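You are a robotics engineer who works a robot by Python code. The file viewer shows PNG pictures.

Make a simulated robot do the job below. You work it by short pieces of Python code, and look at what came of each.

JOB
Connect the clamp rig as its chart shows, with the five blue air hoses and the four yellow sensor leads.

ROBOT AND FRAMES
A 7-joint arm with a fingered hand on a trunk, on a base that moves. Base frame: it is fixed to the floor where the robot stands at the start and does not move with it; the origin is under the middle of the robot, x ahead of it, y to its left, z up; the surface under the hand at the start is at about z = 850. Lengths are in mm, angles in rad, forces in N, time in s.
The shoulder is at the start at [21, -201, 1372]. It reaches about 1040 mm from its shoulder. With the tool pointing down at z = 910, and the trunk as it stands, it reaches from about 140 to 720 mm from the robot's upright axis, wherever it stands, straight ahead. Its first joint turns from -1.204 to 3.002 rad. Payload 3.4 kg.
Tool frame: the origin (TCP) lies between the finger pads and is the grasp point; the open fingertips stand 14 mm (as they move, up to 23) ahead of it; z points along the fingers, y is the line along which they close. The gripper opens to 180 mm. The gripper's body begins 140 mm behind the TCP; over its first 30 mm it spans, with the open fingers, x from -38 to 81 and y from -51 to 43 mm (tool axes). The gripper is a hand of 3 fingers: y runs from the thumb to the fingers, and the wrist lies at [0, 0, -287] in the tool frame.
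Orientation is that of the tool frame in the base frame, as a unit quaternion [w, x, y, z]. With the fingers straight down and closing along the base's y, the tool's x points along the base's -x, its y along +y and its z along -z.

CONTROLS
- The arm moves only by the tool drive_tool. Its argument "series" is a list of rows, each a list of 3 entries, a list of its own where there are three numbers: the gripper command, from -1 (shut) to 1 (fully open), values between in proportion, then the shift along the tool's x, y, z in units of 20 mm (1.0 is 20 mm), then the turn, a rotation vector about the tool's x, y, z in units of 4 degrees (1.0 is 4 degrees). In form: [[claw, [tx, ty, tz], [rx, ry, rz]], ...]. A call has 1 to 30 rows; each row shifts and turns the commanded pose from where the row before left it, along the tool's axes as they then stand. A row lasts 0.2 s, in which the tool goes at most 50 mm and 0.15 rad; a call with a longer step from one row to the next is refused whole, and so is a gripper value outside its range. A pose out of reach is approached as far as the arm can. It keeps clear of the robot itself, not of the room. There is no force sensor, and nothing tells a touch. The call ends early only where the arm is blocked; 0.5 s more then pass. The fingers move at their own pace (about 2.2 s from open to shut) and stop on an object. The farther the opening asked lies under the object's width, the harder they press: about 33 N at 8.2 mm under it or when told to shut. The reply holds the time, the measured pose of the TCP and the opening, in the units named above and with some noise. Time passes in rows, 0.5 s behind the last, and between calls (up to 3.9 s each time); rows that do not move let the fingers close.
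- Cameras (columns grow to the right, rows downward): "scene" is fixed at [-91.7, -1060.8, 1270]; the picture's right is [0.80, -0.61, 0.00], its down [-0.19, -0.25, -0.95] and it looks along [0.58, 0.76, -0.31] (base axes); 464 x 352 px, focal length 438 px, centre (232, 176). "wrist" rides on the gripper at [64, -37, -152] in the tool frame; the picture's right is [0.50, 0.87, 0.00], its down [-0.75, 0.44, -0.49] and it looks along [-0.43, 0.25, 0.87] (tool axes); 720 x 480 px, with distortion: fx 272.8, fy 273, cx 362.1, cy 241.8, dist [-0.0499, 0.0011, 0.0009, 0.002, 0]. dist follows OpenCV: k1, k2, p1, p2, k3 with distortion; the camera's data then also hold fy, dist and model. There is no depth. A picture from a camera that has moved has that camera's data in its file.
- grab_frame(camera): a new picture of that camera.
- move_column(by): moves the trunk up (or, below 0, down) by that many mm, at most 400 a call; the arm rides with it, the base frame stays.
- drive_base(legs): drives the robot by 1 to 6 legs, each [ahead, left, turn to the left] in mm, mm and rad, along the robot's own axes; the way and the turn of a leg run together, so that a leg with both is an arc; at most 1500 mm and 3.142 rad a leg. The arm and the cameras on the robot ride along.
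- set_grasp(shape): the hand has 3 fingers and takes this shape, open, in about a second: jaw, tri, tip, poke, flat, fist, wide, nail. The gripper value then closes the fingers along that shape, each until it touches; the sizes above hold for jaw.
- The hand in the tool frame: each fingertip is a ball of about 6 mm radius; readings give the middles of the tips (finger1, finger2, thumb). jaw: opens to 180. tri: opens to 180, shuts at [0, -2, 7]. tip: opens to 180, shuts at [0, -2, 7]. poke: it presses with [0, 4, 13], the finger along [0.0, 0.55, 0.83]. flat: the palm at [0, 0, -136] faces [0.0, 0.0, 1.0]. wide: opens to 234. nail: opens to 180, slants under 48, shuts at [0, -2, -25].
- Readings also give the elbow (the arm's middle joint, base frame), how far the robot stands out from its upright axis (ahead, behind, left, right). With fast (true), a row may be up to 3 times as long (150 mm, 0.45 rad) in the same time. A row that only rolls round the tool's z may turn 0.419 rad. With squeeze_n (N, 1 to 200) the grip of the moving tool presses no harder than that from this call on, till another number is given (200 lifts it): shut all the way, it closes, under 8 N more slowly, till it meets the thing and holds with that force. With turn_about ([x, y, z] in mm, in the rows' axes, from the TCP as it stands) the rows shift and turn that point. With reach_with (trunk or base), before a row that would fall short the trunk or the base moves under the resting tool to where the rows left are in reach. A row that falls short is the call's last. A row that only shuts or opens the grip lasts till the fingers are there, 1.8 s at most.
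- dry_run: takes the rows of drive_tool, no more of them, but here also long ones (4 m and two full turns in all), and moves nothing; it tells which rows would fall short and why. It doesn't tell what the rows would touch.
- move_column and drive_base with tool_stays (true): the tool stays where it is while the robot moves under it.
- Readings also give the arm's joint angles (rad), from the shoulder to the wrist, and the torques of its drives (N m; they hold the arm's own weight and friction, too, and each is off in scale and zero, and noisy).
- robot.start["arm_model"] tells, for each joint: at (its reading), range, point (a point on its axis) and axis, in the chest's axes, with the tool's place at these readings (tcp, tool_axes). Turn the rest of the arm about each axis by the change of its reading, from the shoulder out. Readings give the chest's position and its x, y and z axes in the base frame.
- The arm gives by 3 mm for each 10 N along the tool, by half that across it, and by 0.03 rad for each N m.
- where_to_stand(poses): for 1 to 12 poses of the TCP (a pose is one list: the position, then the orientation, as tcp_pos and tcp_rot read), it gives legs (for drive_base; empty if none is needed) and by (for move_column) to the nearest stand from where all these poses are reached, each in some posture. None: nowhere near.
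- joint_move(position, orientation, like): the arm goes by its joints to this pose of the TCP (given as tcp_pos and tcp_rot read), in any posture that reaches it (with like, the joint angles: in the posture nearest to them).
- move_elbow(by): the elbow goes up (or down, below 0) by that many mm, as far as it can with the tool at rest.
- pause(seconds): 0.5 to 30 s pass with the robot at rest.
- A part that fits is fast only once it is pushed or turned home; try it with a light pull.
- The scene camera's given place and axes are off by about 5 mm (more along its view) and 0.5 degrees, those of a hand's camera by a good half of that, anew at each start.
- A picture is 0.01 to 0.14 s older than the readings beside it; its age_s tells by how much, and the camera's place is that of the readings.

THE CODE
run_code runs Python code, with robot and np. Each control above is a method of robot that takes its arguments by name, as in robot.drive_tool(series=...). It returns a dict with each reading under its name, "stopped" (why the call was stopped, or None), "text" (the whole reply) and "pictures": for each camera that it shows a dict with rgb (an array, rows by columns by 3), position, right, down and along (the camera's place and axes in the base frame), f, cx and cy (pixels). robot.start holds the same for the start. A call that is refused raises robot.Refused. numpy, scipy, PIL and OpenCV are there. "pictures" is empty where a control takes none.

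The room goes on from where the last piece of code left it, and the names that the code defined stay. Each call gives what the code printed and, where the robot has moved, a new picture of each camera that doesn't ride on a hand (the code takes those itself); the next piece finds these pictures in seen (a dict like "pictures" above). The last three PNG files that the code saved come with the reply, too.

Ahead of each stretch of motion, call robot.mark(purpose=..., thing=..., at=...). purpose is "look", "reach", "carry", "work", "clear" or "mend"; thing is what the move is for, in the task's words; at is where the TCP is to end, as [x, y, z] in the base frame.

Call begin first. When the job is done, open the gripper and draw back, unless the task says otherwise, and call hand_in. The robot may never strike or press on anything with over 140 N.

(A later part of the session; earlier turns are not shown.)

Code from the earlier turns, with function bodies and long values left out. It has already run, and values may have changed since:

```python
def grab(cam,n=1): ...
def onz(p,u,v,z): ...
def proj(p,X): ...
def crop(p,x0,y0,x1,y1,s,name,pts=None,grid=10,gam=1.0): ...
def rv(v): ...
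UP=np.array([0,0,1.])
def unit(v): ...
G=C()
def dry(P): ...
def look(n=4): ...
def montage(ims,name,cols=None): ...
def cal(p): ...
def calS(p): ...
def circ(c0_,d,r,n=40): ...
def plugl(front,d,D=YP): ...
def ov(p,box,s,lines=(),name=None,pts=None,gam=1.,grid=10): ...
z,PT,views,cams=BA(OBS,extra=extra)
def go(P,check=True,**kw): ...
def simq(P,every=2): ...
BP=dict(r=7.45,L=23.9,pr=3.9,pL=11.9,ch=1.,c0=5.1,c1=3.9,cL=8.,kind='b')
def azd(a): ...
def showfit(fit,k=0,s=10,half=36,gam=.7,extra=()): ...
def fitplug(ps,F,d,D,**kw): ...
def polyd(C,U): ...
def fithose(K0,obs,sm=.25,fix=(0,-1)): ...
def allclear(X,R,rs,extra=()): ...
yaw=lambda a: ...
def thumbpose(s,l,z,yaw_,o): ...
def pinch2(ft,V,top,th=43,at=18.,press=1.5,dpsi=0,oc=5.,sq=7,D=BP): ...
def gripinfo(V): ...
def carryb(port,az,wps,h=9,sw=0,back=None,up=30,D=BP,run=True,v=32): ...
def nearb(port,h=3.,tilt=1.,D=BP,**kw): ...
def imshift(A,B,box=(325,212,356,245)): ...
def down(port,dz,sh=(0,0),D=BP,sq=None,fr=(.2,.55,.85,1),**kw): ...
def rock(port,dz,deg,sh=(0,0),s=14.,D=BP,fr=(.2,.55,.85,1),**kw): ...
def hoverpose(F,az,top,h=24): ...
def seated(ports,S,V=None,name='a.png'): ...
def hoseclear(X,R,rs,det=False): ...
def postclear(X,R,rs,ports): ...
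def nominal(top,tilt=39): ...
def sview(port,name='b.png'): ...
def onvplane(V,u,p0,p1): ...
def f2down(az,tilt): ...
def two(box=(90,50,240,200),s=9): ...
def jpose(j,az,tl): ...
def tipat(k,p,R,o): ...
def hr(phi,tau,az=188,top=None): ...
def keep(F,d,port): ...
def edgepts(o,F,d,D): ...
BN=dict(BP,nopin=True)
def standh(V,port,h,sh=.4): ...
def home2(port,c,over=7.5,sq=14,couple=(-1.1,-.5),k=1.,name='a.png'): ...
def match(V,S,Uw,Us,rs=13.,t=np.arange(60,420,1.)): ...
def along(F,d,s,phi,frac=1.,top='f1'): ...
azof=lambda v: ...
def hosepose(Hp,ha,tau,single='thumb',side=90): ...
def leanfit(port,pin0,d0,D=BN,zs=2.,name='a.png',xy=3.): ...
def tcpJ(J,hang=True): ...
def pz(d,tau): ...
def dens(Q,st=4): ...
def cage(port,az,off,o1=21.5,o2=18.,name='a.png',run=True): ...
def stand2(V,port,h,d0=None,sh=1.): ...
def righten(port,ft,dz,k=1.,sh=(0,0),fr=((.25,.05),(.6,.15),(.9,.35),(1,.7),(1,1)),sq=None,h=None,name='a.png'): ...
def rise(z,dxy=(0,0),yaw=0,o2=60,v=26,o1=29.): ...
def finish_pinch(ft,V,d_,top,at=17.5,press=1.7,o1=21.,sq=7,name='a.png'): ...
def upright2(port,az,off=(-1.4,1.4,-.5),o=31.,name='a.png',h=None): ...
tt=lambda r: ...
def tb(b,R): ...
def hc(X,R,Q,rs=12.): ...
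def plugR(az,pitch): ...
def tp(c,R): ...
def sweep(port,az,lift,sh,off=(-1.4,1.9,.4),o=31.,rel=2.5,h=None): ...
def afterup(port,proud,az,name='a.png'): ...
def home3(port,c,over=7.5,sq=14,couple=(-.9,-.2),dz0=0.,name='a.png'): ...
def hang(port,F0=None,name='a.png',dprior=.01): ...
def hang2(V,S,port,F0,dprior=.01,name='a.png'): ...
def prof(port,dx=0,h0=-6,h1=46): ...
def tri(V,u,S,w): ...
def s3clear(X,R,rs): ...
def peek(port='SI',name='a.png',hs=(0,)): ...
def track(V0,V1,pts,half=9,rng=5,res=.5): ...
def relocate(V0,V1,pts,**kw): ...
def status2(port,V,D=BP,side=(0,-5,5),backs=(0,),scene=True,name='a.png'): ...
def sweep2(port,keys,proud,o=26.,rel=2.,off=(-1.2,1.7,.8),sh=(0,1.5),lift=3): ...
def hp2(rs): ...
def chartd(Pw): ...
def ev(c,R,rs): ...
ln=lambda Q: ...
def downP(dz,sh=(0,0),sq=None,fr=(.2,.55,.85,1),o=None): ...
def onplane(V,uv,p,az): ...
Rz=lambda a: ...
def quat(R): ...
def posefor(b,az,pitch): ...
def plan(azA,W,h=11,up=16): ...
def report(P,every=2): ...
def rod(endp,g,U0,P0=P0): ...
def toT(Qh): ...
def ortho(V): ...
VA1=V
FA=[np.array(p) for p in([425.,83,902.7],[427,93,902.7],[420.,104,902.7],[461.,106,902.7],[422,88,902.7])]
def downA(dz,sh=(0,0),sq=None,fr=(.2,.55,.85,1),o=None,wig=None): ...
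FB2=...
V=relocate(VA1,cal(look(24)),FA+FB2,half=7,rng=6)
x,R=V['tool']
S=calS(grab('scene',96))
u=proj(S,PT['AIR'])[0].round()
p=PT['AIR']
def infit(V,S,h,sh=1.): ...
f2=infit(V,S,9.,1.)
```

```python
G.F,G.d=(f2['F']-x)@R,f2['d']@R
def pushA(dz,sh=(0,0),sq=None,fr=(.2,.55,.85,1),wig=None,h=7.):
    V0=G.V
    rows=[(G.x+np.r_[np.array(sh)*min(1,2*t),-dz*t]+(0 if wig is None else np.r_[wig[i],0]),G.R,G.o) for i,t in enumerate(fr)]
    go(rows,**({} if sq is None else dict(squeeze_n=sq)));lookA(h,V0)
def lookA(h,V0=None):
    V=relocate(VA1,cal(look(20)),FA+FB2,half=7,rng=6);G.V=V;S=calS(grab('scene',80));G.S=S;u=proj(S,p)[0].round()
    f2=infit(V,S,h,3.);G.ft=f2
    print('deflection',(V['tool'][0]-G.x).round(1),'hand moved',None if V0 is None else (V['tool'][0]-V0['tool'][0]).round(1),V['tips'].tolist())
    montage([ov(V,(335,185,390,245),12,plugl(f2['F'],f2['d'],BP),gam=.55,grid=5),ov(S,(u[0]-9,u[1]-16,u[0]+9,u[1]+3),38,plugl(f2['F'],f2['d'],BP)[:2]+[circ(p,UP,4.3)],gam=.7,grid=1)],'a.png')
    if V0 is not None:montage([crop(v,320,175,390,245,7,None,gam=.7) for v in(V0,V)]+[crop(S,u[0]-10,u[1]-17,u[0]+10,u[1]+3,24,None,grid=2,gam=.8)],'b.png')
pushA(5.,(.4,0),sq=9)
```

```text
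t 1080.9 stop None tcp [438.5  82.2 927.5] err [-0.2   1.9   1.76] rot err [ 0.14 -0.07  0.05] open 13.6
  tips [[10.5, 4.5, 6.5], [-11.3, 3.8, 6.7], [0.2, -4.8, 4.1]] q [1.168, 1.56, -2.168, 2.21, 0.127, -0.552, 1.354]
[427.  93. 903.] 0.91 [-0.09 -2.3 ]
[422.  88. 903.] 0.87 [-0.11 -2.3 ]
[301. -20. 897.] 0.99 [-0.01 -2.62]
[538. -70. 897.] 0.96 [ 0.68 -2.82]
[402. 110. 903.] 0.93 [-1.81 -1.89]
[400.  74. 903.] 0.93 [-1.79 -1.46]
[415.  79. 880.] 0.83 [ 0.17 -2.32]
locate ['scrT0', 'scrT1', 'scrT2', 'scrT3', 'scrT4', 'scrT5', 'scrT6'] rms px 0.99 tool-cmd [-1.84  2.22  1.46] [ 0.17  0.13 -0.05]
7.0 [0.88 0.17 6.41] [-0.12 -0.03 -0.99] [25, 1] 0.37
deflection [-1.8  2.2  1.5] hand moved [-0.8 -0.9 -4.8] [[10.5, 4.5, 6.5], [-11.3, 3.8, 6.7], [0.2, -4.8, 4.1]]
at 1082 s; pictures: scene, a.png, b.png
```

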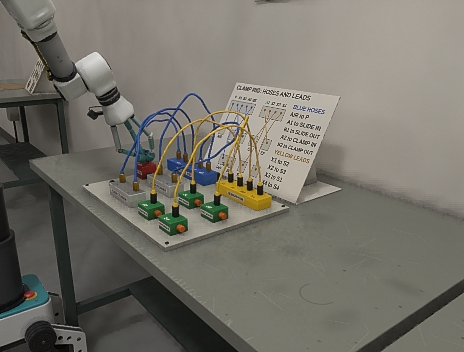

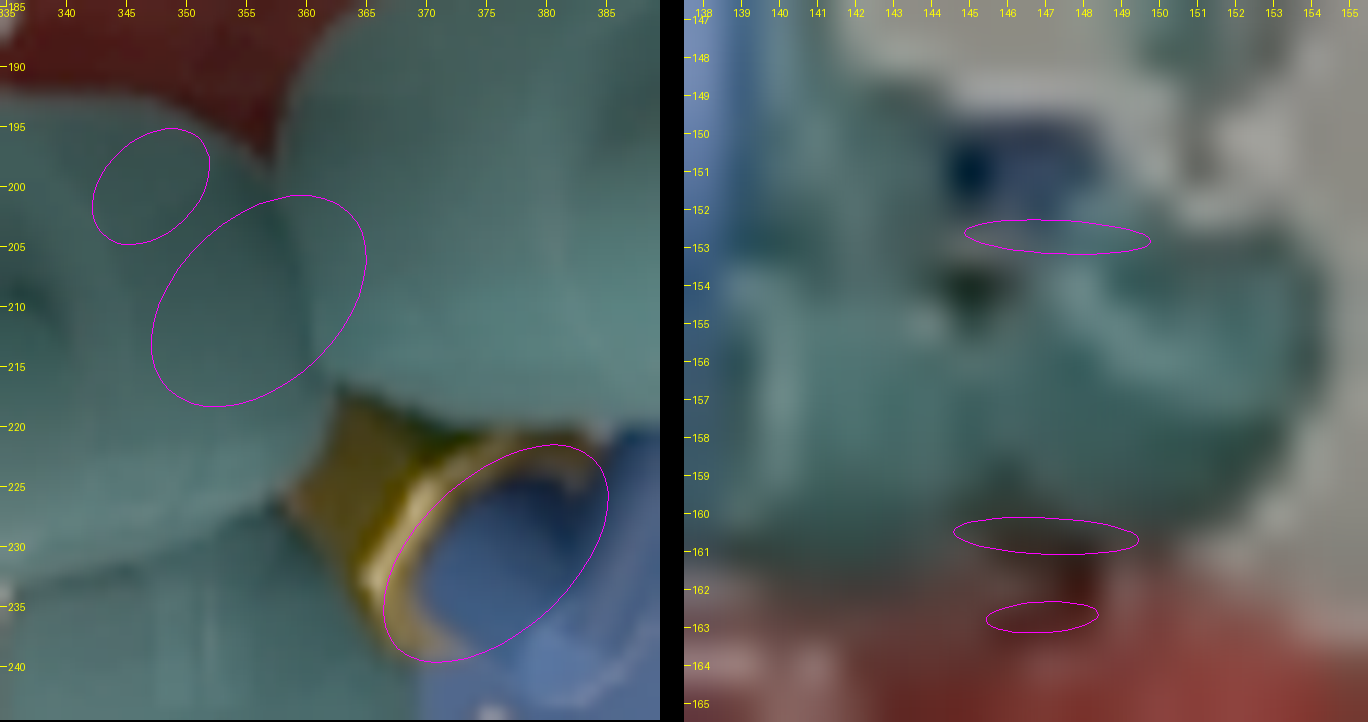

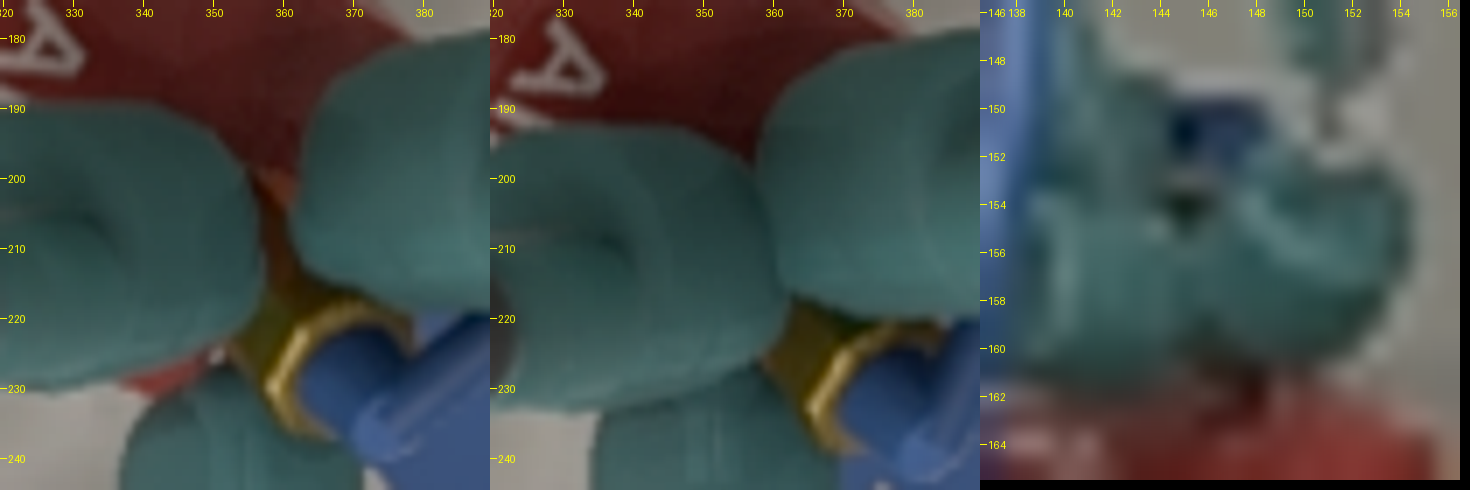

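```python
V=cal(look(20));V=relocate(VA1,V,FA+FB2[:4],half=7,rng=6);x,R=V['tool'];print('centre-port',(x+R@[0,0,7]-p).round(1))
for h in(7,8.7):infit(V,None,h,.2)
offA=np.array([-.9,1.9,.6]);Rr=G.R.copy()
Xc=p+[.3,.2,26.5]-Rr@[0,0,7]-offA;print('move',Xc-G.x)
Qp=np.array([p+UP*h for h in np.arange(8.7,32.5,1.)])
X0=G.x.copy()
for X_,o in((X0+[1.5,0,1],19),(X0+(Xc-X0)*[.7,.7,.3],19),(Xc,19),(Xc,14),(Xc-UP*8.7,14)):
    rs=4.3+o*.56;H=hp2(rs);Pw=H[:,:3]@Rr.T+X_+offA
    D_=(np.linalg.norm(Pw[:,None]-Qp[None],axis=2)-H[:,3:4]+1.3-7.1).min(1)
    print(X_.round(1),o,'f1/f2/thumb to plug',[round(min(D_[a:a+42].min(),D_[-3+i]),1) for i,a in enumerate((0,42,84))],'box',round((Pw[:,2]-H[:,3]).min()-902.7,1))
crop(V,280,150,440,300,8,'a.png',gam=.6)
```

```text
[427.  93. 903.] 0.91 [-0.09 -2.31]
[422.  88. 903.] 0.87 [-0.11 -2.31]
[301. -20. 897.] 0.99 [-0.01 -2.62]
[538. -70. 897.] 0.96 [ 0.68 -2.83]
locate ['scrT0', 'scrT1', 'scrT2', 'scrT3'] rms px 0.04 tool-cmd [-2.09  2.28  1.5 ] [0.17 0.04 0.03]
centre-port [-5.9 -0.2 18.4]
7 [0.75 0.27 6.96] [-0.1  -0.03 -0.99] [24] 0.36
8.7 [0.39 0.56 8.63] [-0.04 -0.05 -1.  ] [23] 0.27
move [5.05 0.8  8.95]
[440.2  80.3 926.7] 19 f1/f2/thumb to plug [np.float64(0.9), np.float64(1.3), np.float64(4.1)] box 3.8
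[442.2  80.9 928.4] 19 f1/f2/thumb to plug [np.float64(1.8), np.float64(1.7), np.float64(2.0)] box 5.5
[443.7  81.1 934.7] 19 f1/f2/thumb to plug [np.float64(2.5), np.float64(2.4), np.float64(0.5)] box 11.7
[443.7  81.1 934.7] 14 f1/f2/thumb to plug [np.float64(-0.2), np.float64(-0.3), np.float64(-1.9)] box 13.0
[443.7  81.1 926. ] 14 f1/f2/thumb to plug [np.float64(-0.2), np.float64(-0.3), np.float64(-1.9)] box 4.3
at 1082 s; pictures: a.png
```

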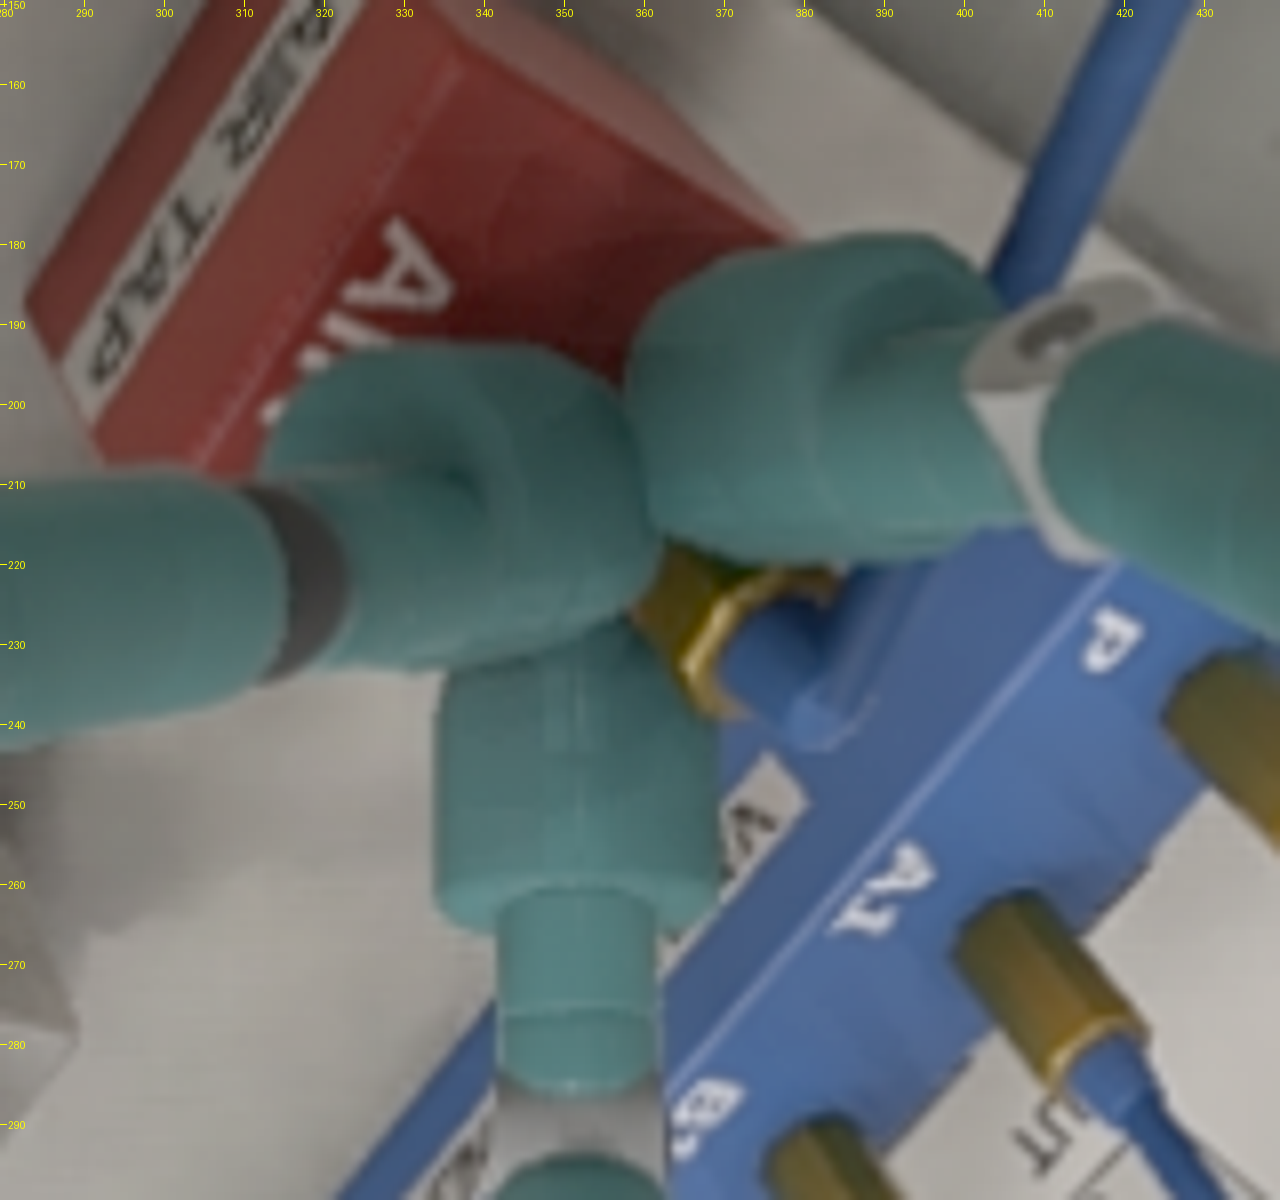

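```python
c0=X0+Rr@[0,0,7];c1=p+[.3,.2,25.7]-offA;Rz=lambda a:rv(UP*np.radians(a))@Rr
rows=[]
for a,b,yw in((.35,.12,0),(.7,.3,5),(.92,.65,11),(1,.95,14.5),(1,1,15)):
    R_=Rz(yw);rows.append((c0+(c1-c0)*[a,a,b]-R_@[0,0,7],R_,19.))
rows.append((rows[-1][0],rows[-1][1],0.))
robot.mark(purpose='mend',thing=G.thing+', centre the grip in AIR',at=rows[-1][0].tolist())
V0=G.V
go(rows,squeeze_n=9);lookA(8.7,V0)
x,R=G.V['tool'];print('centre-port',(x+R@[0,0,7]-p).round(1))
```

```text
t 1084.6 stop None tcp [442.6  80.1 933.3] err [-1.45 -0.15 -0.6 ] rot err [ 0.05  0.18 -0.32] open 9.9
  tips [[10.5, 4.4, 7.1], [-11.4, 7.2, 7.9], [0.1, -9.5, 7.3]] q [1.185, 1.595, -2.101, 2.194, 0.476, -0.428, 0.812]
[425.  83. 903.] 0.94 [ 0.45 -3.47]
[427.  93. 903.] 0.96 [ 0.41 -3.45]
[422.  88. 903.] 0.96 [ 0.41 -3.49]
[534. -30. 897.] 0.96 [ 0.66 -3.86]
[538. -70. 897.] 0.93 [ 0.69 -4.1 ]
[415.  79. 880.] 0.87 [ 0.51 -3.1 ]
locate ['scrT0', 'scrT1', 'scrT2', 'scrT3', 'scrT4', 'scrT5'] rms px 0.16 tool-cmd [-1.88  1.49  0.21] [-0.01  0.32 -0.31]
8.7 [ 0.56 -0.06  7.25] [-0.06  0.   -1.  ] [32, 20] 0.29
deflection [-1.9  1.5  0.2] hand moved [ 5.3 -0.8  6.9] [[10.5, 4.4, 7.1], [-11.4, 7.2, 7.9], [0.1, -9.5, 7.3]]
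centre-port [-0.7 -0.2 25.3]
at 1085 s; pictures: scene, a.png, b.png
```

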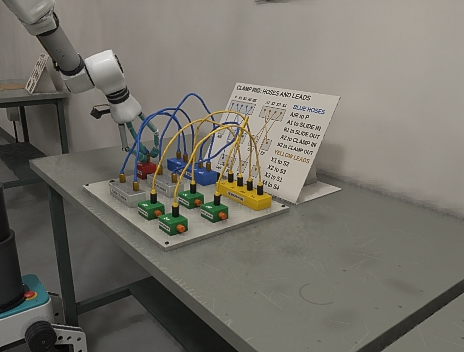

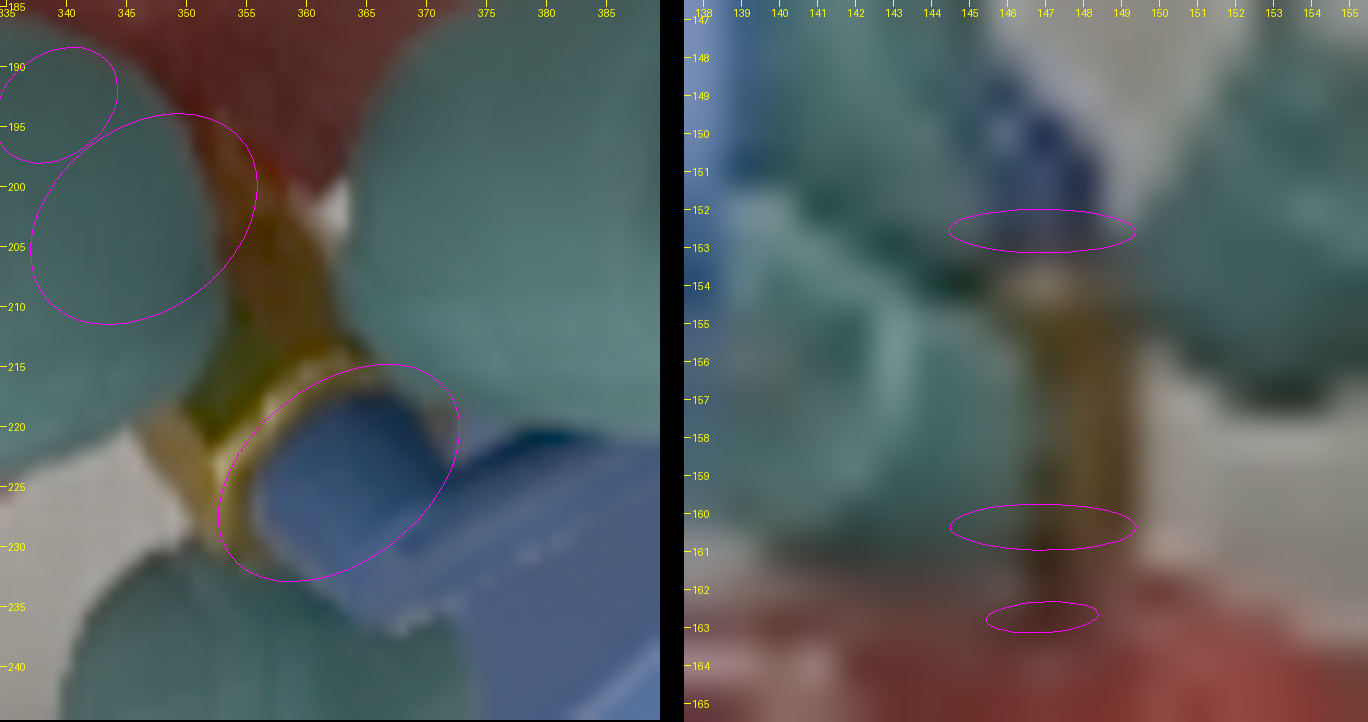

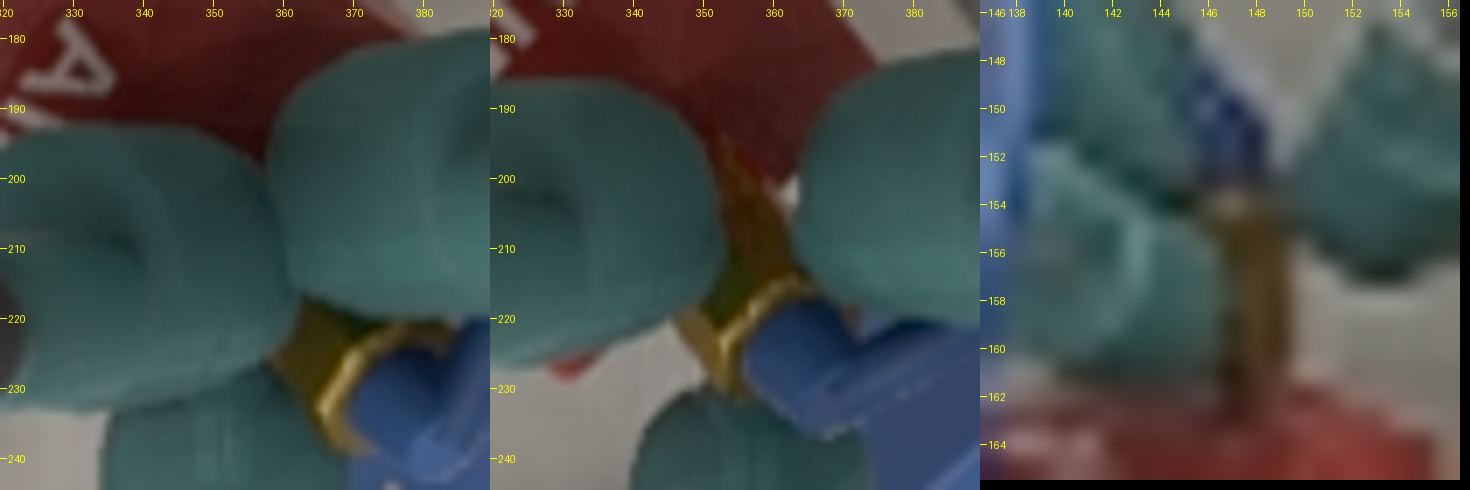

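```python
robot.mark(purpose='work',thing=G.thing+', press home in AIR',at=(G.x-UP*11).tolist())
pushA(7.5,(.3,.3),sq=13,fr=(.15,.42,.7,.9,1),h=3.)
x,R=G.V['tool'];print('centre-port',(x+R@[0,0,7]-p).round(1))
```

```text
t 1086.0 stop None tcp [442.5  79.9 931.9] err [-1.85 -0.65  5.5 ] rot err [-0.15 -0.13 -0.31] open 11.2
  tips [[10.2, 4.7, 7.2], [-11.1, 8.5, 8.2], [0.2, -7.3, 5.3]] q [1.176, 1.587, -2.105, 2.183, 0.445, -0.419, 0.84]
[425.  83. 903.] 0.9 [ 1.4 -2.3]
[427.  93. 903.] 0.93 [ 1.41 -2.25]
[422.  88. 903.] 0.93 [ 1.4  -2.31]
[534. -30. 897.] 0.96 [ 2.15 -3.03]
[538. -70. 897.] 0.94 [ 2.41 -3.62]
[400.  74. 903.] 0.84 [-0.59 -5.54]
[415.  79. 880.] 0.83 [ 1.55 -1.96]
locate ['scrT0', 'scrT1', 'scrT2', 'scrT3', 'scrT4', 'scrT5', 'scrT6'] rms px 1.70 tool-cmd [-2.53  1.63  4.29] [-0.16 -0.07 -0.38]
3.0 [0.71 0.74 7.  ] [-0.06 -0.02 -1.  ] [30, 21] 0.31
deflection [-2.5  1.6  4.3] hand moved [-0.4  0.4 -3.4] [[10.2, 4.7, 7.2], [-11.1, 8.5, 8.2], [0.2, -7.3, 5.3]]
centre-port [-1.   0.2 21.9]
at 1086 s; pictures: scene, a.png, b.png
```

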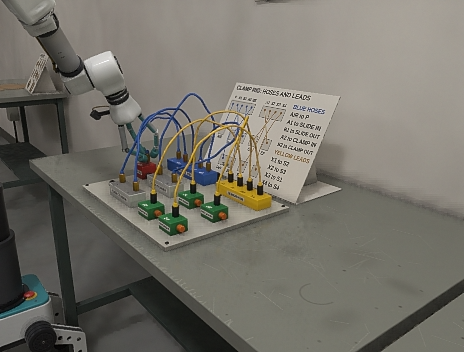

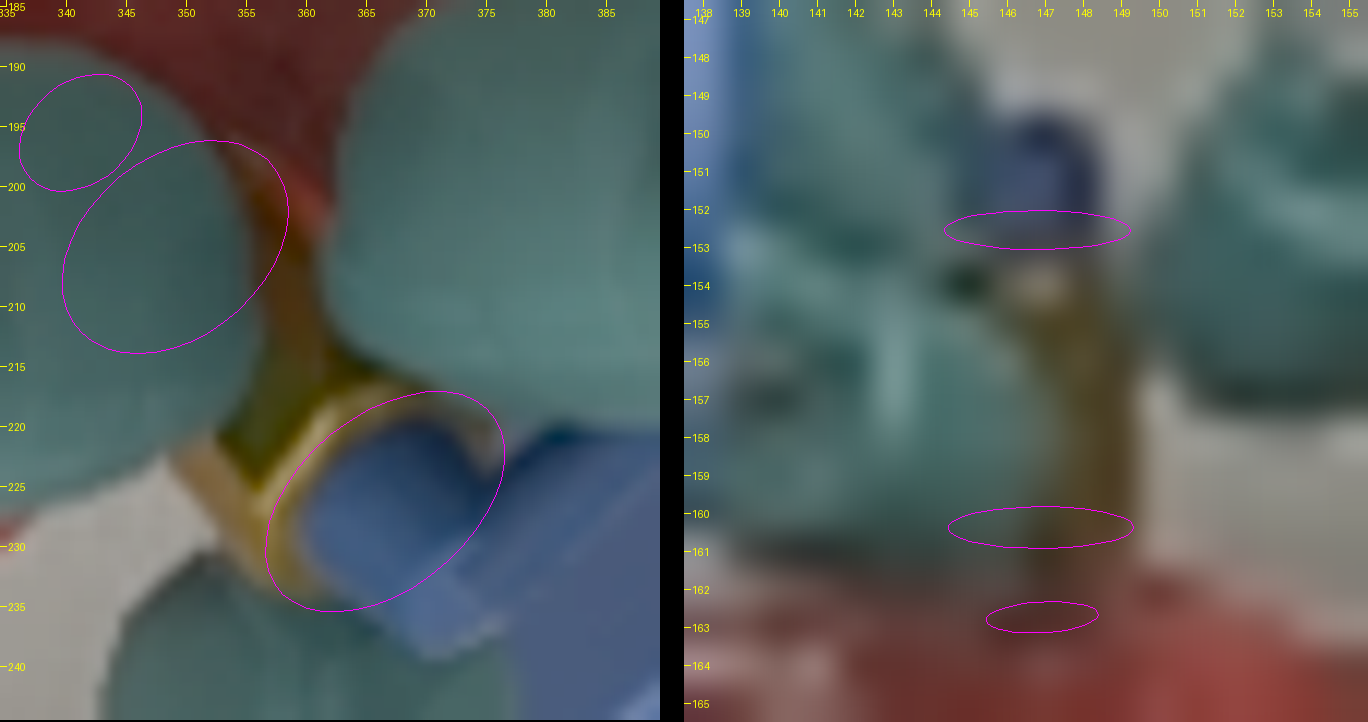

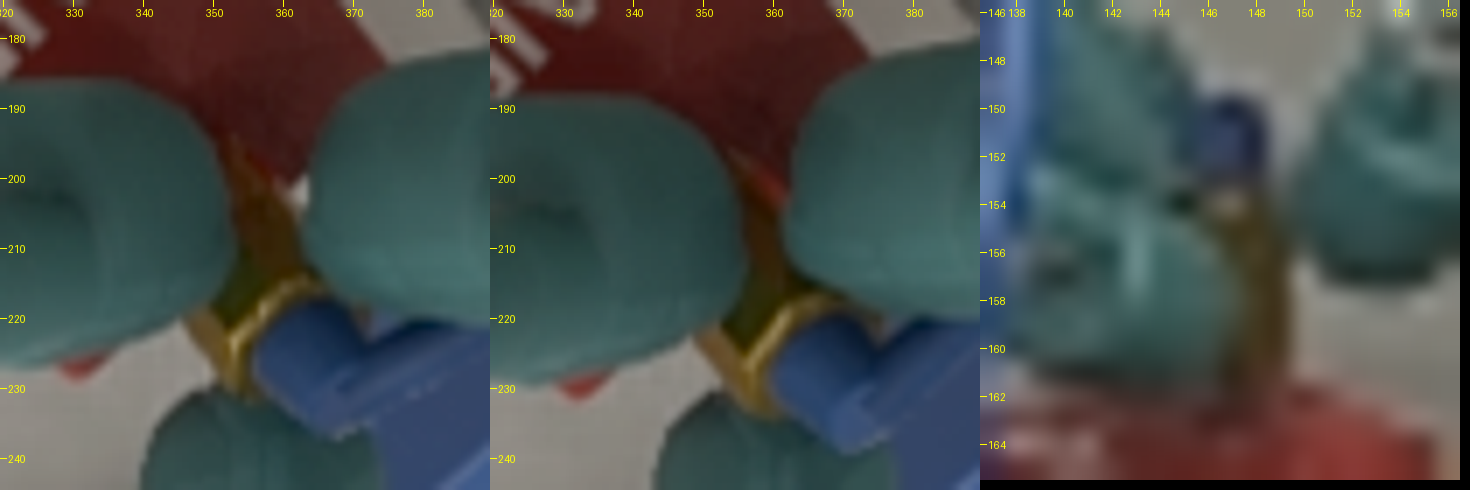

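```python
Psw=sweep2('AIR',[(226,14,205),245],5.5,o=25,rel=4.5,off=(-1.2,1.8,.6),sh=(0,0),lift=1)
Qp=np.array([p+UP*h for h in np.arange(5.5,29.5,1.)])
for x_,R_,o in Psw:
    rs=4.3+o*.56;H=hp2(rs);Pw=H[:,:3]@R_.T+x_+offA
    print(x_.round(1),'plug %.1f'%(np.linalg.norm(Pw[:,None]-Qp[None],axis=2)-H[:,3:4]-7.1).min(),'box %.1f'%((Pw[:,2]-H[:,3]).min()-902.7),{k:min(v) for k,v in hoseclear(x_,R_,rs).items() if k in('h4','h3','h2')})
simq(Psw,3);print(dry(Psw)[:40])
```

```text
[444.3  80.5 930.9] plug 1.7 box 6.4 {'h2': 40, 'h3': 27, 'h4': 23}
[444.5  80.6 931.3] plug 2.1 box 7.7 {'h2': 44, 'h3': 28, 'h4': 24}
[444.9  80.7 931.8] plug 2.7 box 9.7 {'h2': 52, 'h3': 32, 'h4': 25}
[445.2  80.8 932.2] plug 3.3 box 11.1 {'h2': 60, 'h3': 37, 'h4': 28}
[445.5  81.  932.4] plug 3.8 box 12.5 {'h2': 61, 'h3': 43, 'h4': 31}
[445.9  81.1 932.4] plug 4.2 box 13.7 {'h2': 57, 'h3': 47, 'h4': 32}
[446.3  81.3 932.4] plug 4.4 box 14.8 {'h2': 52, 'h3': 52, 'h4': 33}
[446.8  81.5 932.2] plug 4.5 box 15.8 {'h2': 47, 'h3': 56, 'h4': 34}
[447.1  81.7 931.9] plug 4.6 box 16.3 {'h2': 44, 'h3': 59, 'h4': 36}
[447.2  81.7 931.6] plug 4.6 box 15.9 {'h2': 43, 'h3': 60, 'h4': 36}
0 [ 1.16  1.59 -2.08  2.16  0.48 -0.4   0.8 ] 0.0 0.0 [  72. -127. 1409.] [ 319.   16. 1181.]
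3 [ 1.2   1.52 -1.97  2.2   0.85 -0.68  0.32] 0.0 0.0 [  99. -125. 1403.] [ 361.   36. 1203.]
6 [ 1.26  1.4  -1.91  2.16  1.08 -0.96 -0.04] 0.0 0.0 [ 145. -115. 1393.] [ 415.   63. 1217.]
9 [ 1.28  1.3  -1.87  2.1   1.19 -1.13 -0.24] 0.0 0.0 [ 181. -104. 1386.] [ 451.   82. 1219.]
every row is in reach
fingertips at the
at 1086 s; pictures: scene
```

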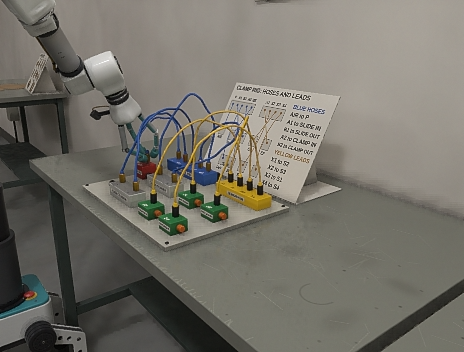

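```python
n_=len(Psw);Pn=[]
for i,(x_,R_,o) in enumerate(Psw):
    R2=rv(-np.radians([-.15,.7,0])*i/(n_-1))@R_;Pn.append((x_+R_@[0,0,7]-R2@[0,0,7],R2,o))
robot.mark(purpose='work',thing=G.thing+', regrip upright to press it home in AIR',at=Pn[-1][0].tolist())
go(Pn)
V=relocate(VA1,cal(look(16)),FA+FB2[:2],half=7,rng=6);G.V=V
ft,c=stand2(V,'AIR',5.5,-UP+.06*azd(190),sh=2.)
S=calS(grab('scene',64));G.S=S;u=proj(S,p)[0].round()
montage([showfit(ft,s=9,half=40),ov(S,(u[0]-12,u[1]-19,u[0]+12,u[1]+5),30,plugl(ft['F'],ft['d'],BP)+[circ(p,UP,4.3)],gam=.8,grid=2)],'a.png');crop(V,0,0,720,480,2,'b.png',grid=50,gam=.8)
```

```text
t 1088.7 stop None tcp [446.3  82.3 931.8] err [-0.79  0.59  0.21] rot err [0.05 0.22 0.04] open 24.4
  tips [[17.5, 10.2, 8.0], [-16.7, 9.3, 6.7], [-0.4, -18.9, 7.8]] q [1.342, 1.306, -1.95, 2.124, 1.173, -1.112, -0.199]
[425.  83. 903.] 0.97 [ 0.01 -2.41]
[427.  93. 903.] 0.95 [-0.   -2.35]
[422.  88. 903.] 0.96 [-0.01 -2.38]
locate ['scrT0', 'scrT1', 'scrT2'] rms px 0.03 tool-cmd [-1.27  2.62  1.9 ] [ 0.06  0.24 -0.13]
F [ 4.26  0.36 -2.3 ] d [-0.1  -0.03 -0.99] [63] 0.77 | at tip plane: from port [6.89 1.15] from hand axis [6.99 0.32] tips [20.3 19.1 18.9]
at 1089 s; pictures: scene, a.png, b.png
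```

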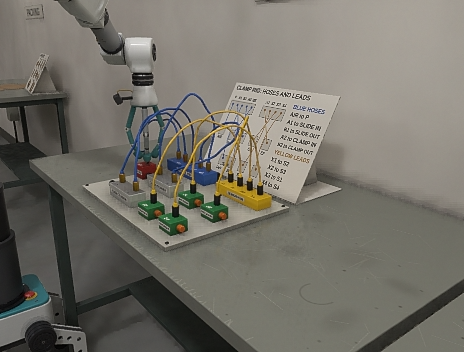

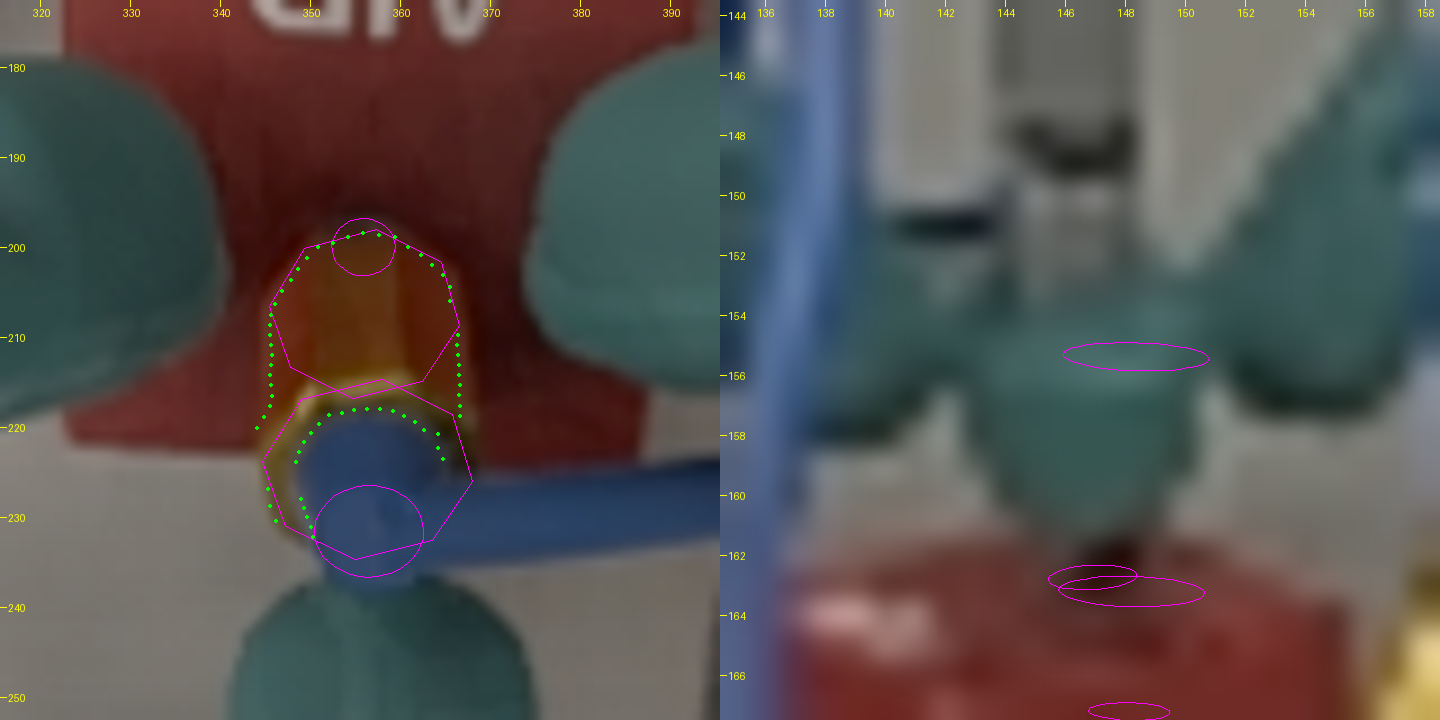

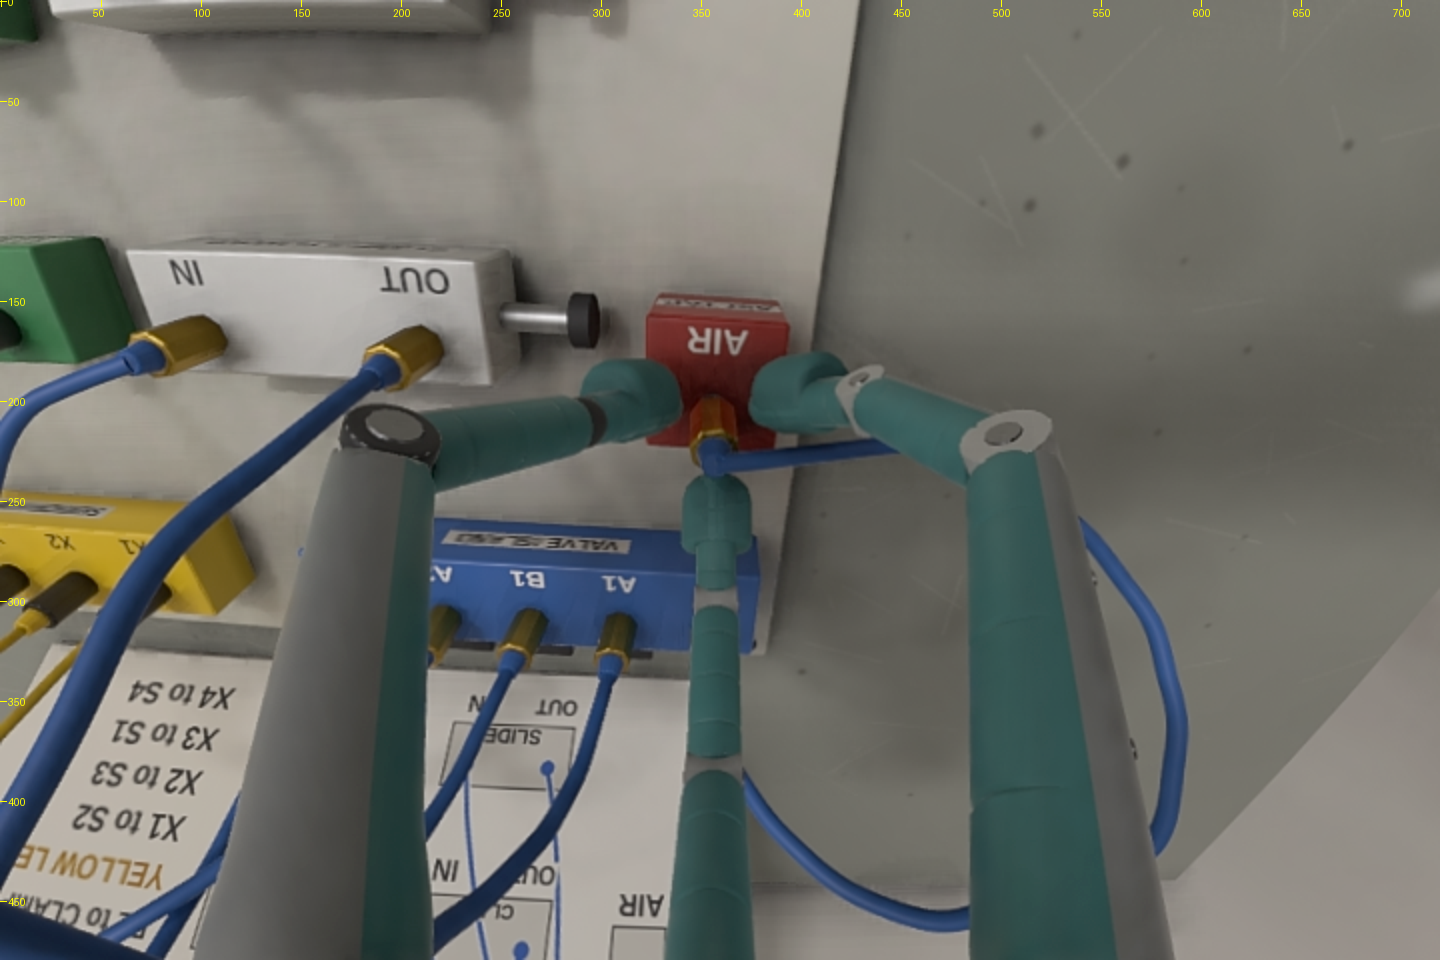

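```python
x,R=V['tool'];t=x+R@[0,0,7];print('centre-port',(t-p).round(1))
ims=[]
for h in(4.,6.,8.):
    q=onz(V,356.,224.3,p[2]+h+23.7);d_=unit(p-UP*2.5-q);F_=q+d_*23.7;cc=F_+d_*(t[2]-F_[2])/d_[2]
    print(h,'d',d_.round(3),'at tip plane from hand axis',(cc-t).round(1))
    ims.append(ov(V,(338,190,376,244),13,plugl(F_,d_,BP)+[circ(F_-d_*31.7,d_,3.8)],gam=.55,grid=5))
montage(ims,'a.png')
```

```text
centre-port [-0.1  0.8 23.8]
4.0 d [-0.1  -0.02 -0.99] at tip plane from hand axis [ 2.8 -0.3  0. ]
6.0 d [-0.07 -0.02 -1.  ] at tip plane from hand axis [ 1.9 -0.4  0. ]
8.0 d [-0.04 -0.01 -1.  ] at tip plane from hand axis [ 1.  -0.4  0. ]
at 1089 s; pictures: a.png
```

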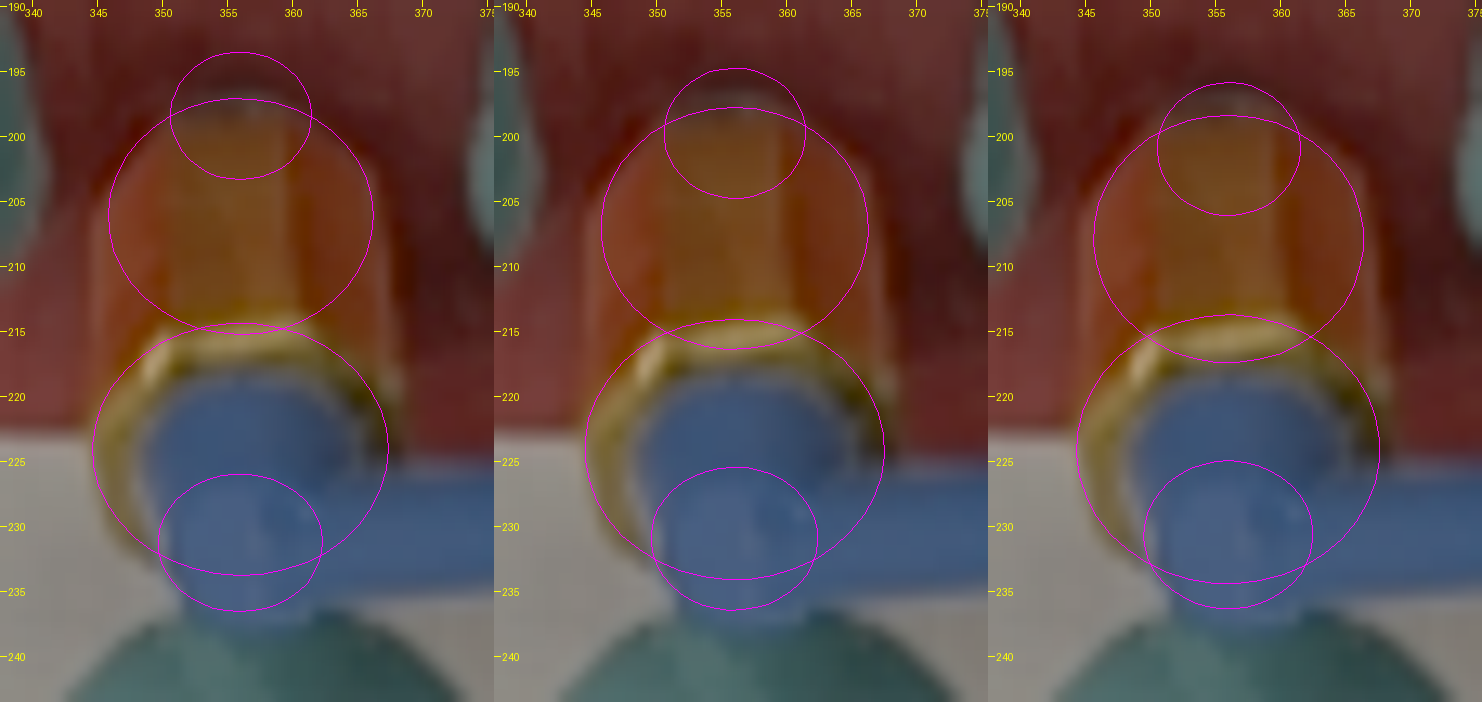

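```python
Rr=G.R.copy();G.off=V['tool'][0]-G.x;V0=V;hA0=(V['tool'][0]-p)[2]-1.2
X1=G.x+[1.3,-.4,-1.2]
robot.mark(purpose='work',thing=G.thing+', press home in AIR',at=(G.x-UP*12).tolist())
go([(X1,Rr,25.),(X1,Rr,0.)]+[(X1+np.array(a),Rr,0.) for a in((-.8,0,-.7),(-1.6,-.1,-2.4),(-1.9,.3,-4.4),(-1.7,-.4,-6.3),(-2.1,.1,-7.6),(-1.9,0,-8.))],squeeze_n=14)
def lookU(hs=(0,)):
    V=relocate(VA1,cal(look(16)),FA+FB2[:2],half=7,rng=6);G.V=V;x,R=V['tool'];S=calS(grab('scene',64));G.S=S;u=proj(S,p)[0].round()
    print('centre-port',(x+R@[0,0,7]-p).round(1),'sank %.1f'%(hA0-(x-p)[2]),'defl',(x-G.x-G.off).round(1),'force %.0f N'%((x-G.x-G.off)[2]/.3),V['tips'].tolist())
    montage([ov(V,(330,185,385,245),12,[circ(p+UP*(h+23.7),UP,7.1) for h in hs],gam=.6,grid=5),ov(S,(u[0]-12,u[1]-19,u[0]+12,u[1]+5),30,[circ(p,UP,7.3)],gam=.8,grid=2)],'a.png');return V
V=lookU((0,))
```

```text
t 1091.1 stop None tcp [447.3  82.1 927.4] err [0.81 0.79 5.01] rot err [-0.    0.   -0.07] open 12.4
  tips [[9.9, 5.0, 6.8], [-9.9, 5.7, 7.4], [0.1, -9.6, 6.1]] q [1.332, 1.3, -1.95, 2.112, 1.164, -1.098, -0.201]
[425.  83. 903.] 0.95 [-0.08 -3.17]
[427.  93. 903.] 0.92 [-0.19 -3.15]
[422.  88. 903.] 0.94 [-0.15 -3.17]
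locate ['scrT0', 'scrT1', 'scrT2'] rms px 0.05 tool-cmd [0.48 2.23 6.22] [-0.05 -0.04 -0.1 ]
centre-port [ 1.1  0.  18.9] sank 3.7 defl [ 1.8 -0.4  4.3] force 14 N [[9.9, 5.0, 6.8], [-9.9, 5.7, 7.4], [0.1, -9.6, 6.1]]
at 1091 s; pictures: scene, a.png
```

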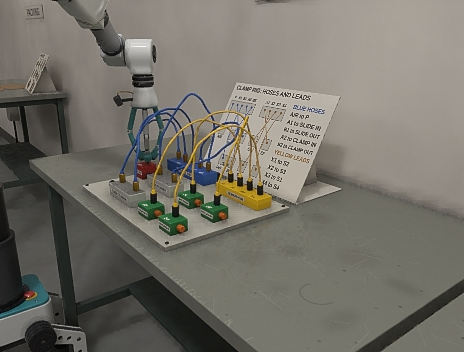

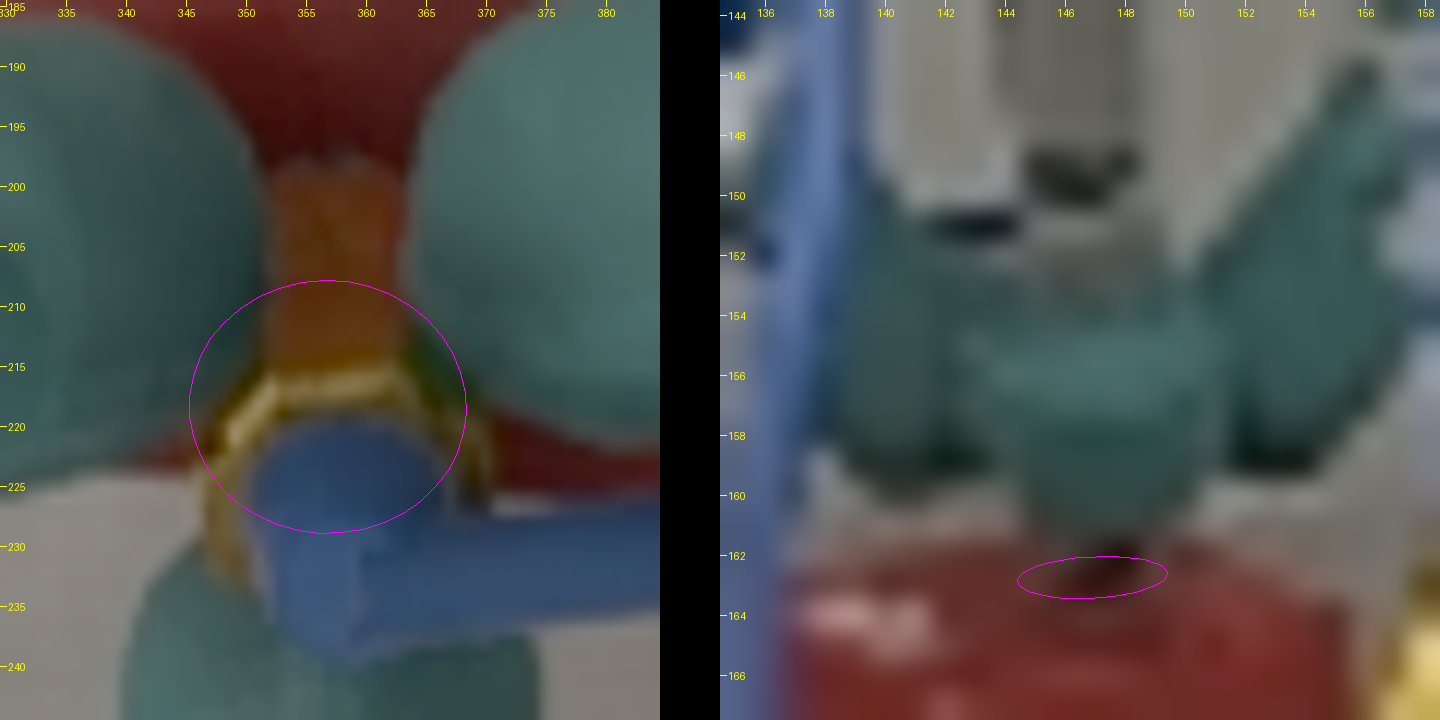

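```python
X1=G.x.copy()
go([(X1+np.array(a),Rr,0.) for a in((-1.2,0,0),(-2.0,.5,-1.),(-1.7,-.6,-2.2),(-2.3,.3,-3.2),(-2.0,-.1,-4.))],squeeze_n=17)
V=lookU((0,3,6))
```

```text
t 1092.2 stop None tcp [446.6  80.7 925.3] err [ 2.11 -0.51  6.91] rot err [ 0.17 -0.27 -0.07] open 12.8
  tips [[9.9, 6.0, 7.4], [-9.9, 5.7, 7.4], [0.0, -8.9, 5.9]] q [1.325, 1.304, -1.951, 2.114, 1.154, -1.089, -0.199]
[425.  83. 903.] 0.95 [ 0.99 -2.21]
[427.  93. 903.] 0.9 [ 0.85 -2.17]
[422.  88. 903.] 0.94 [ 0.93 -2.2 ]
locate ['scrT0', 'scrT1', 'scrT2'] rms px 0.06 tool-cmd [1.35 2.   8.96] [ 0.14 -0.36 -0.09]
centre-port [-0.  -0.3 17.7] sank 4.9 defl [ 2.6 -0.6  7.1] force 24 N [[9.9, 6.0, 7.4], [-9.9, 5.7, 7.4], [0.0, -8.9, 5.9]]
at 1092 s; pictures: scene, a.png
```

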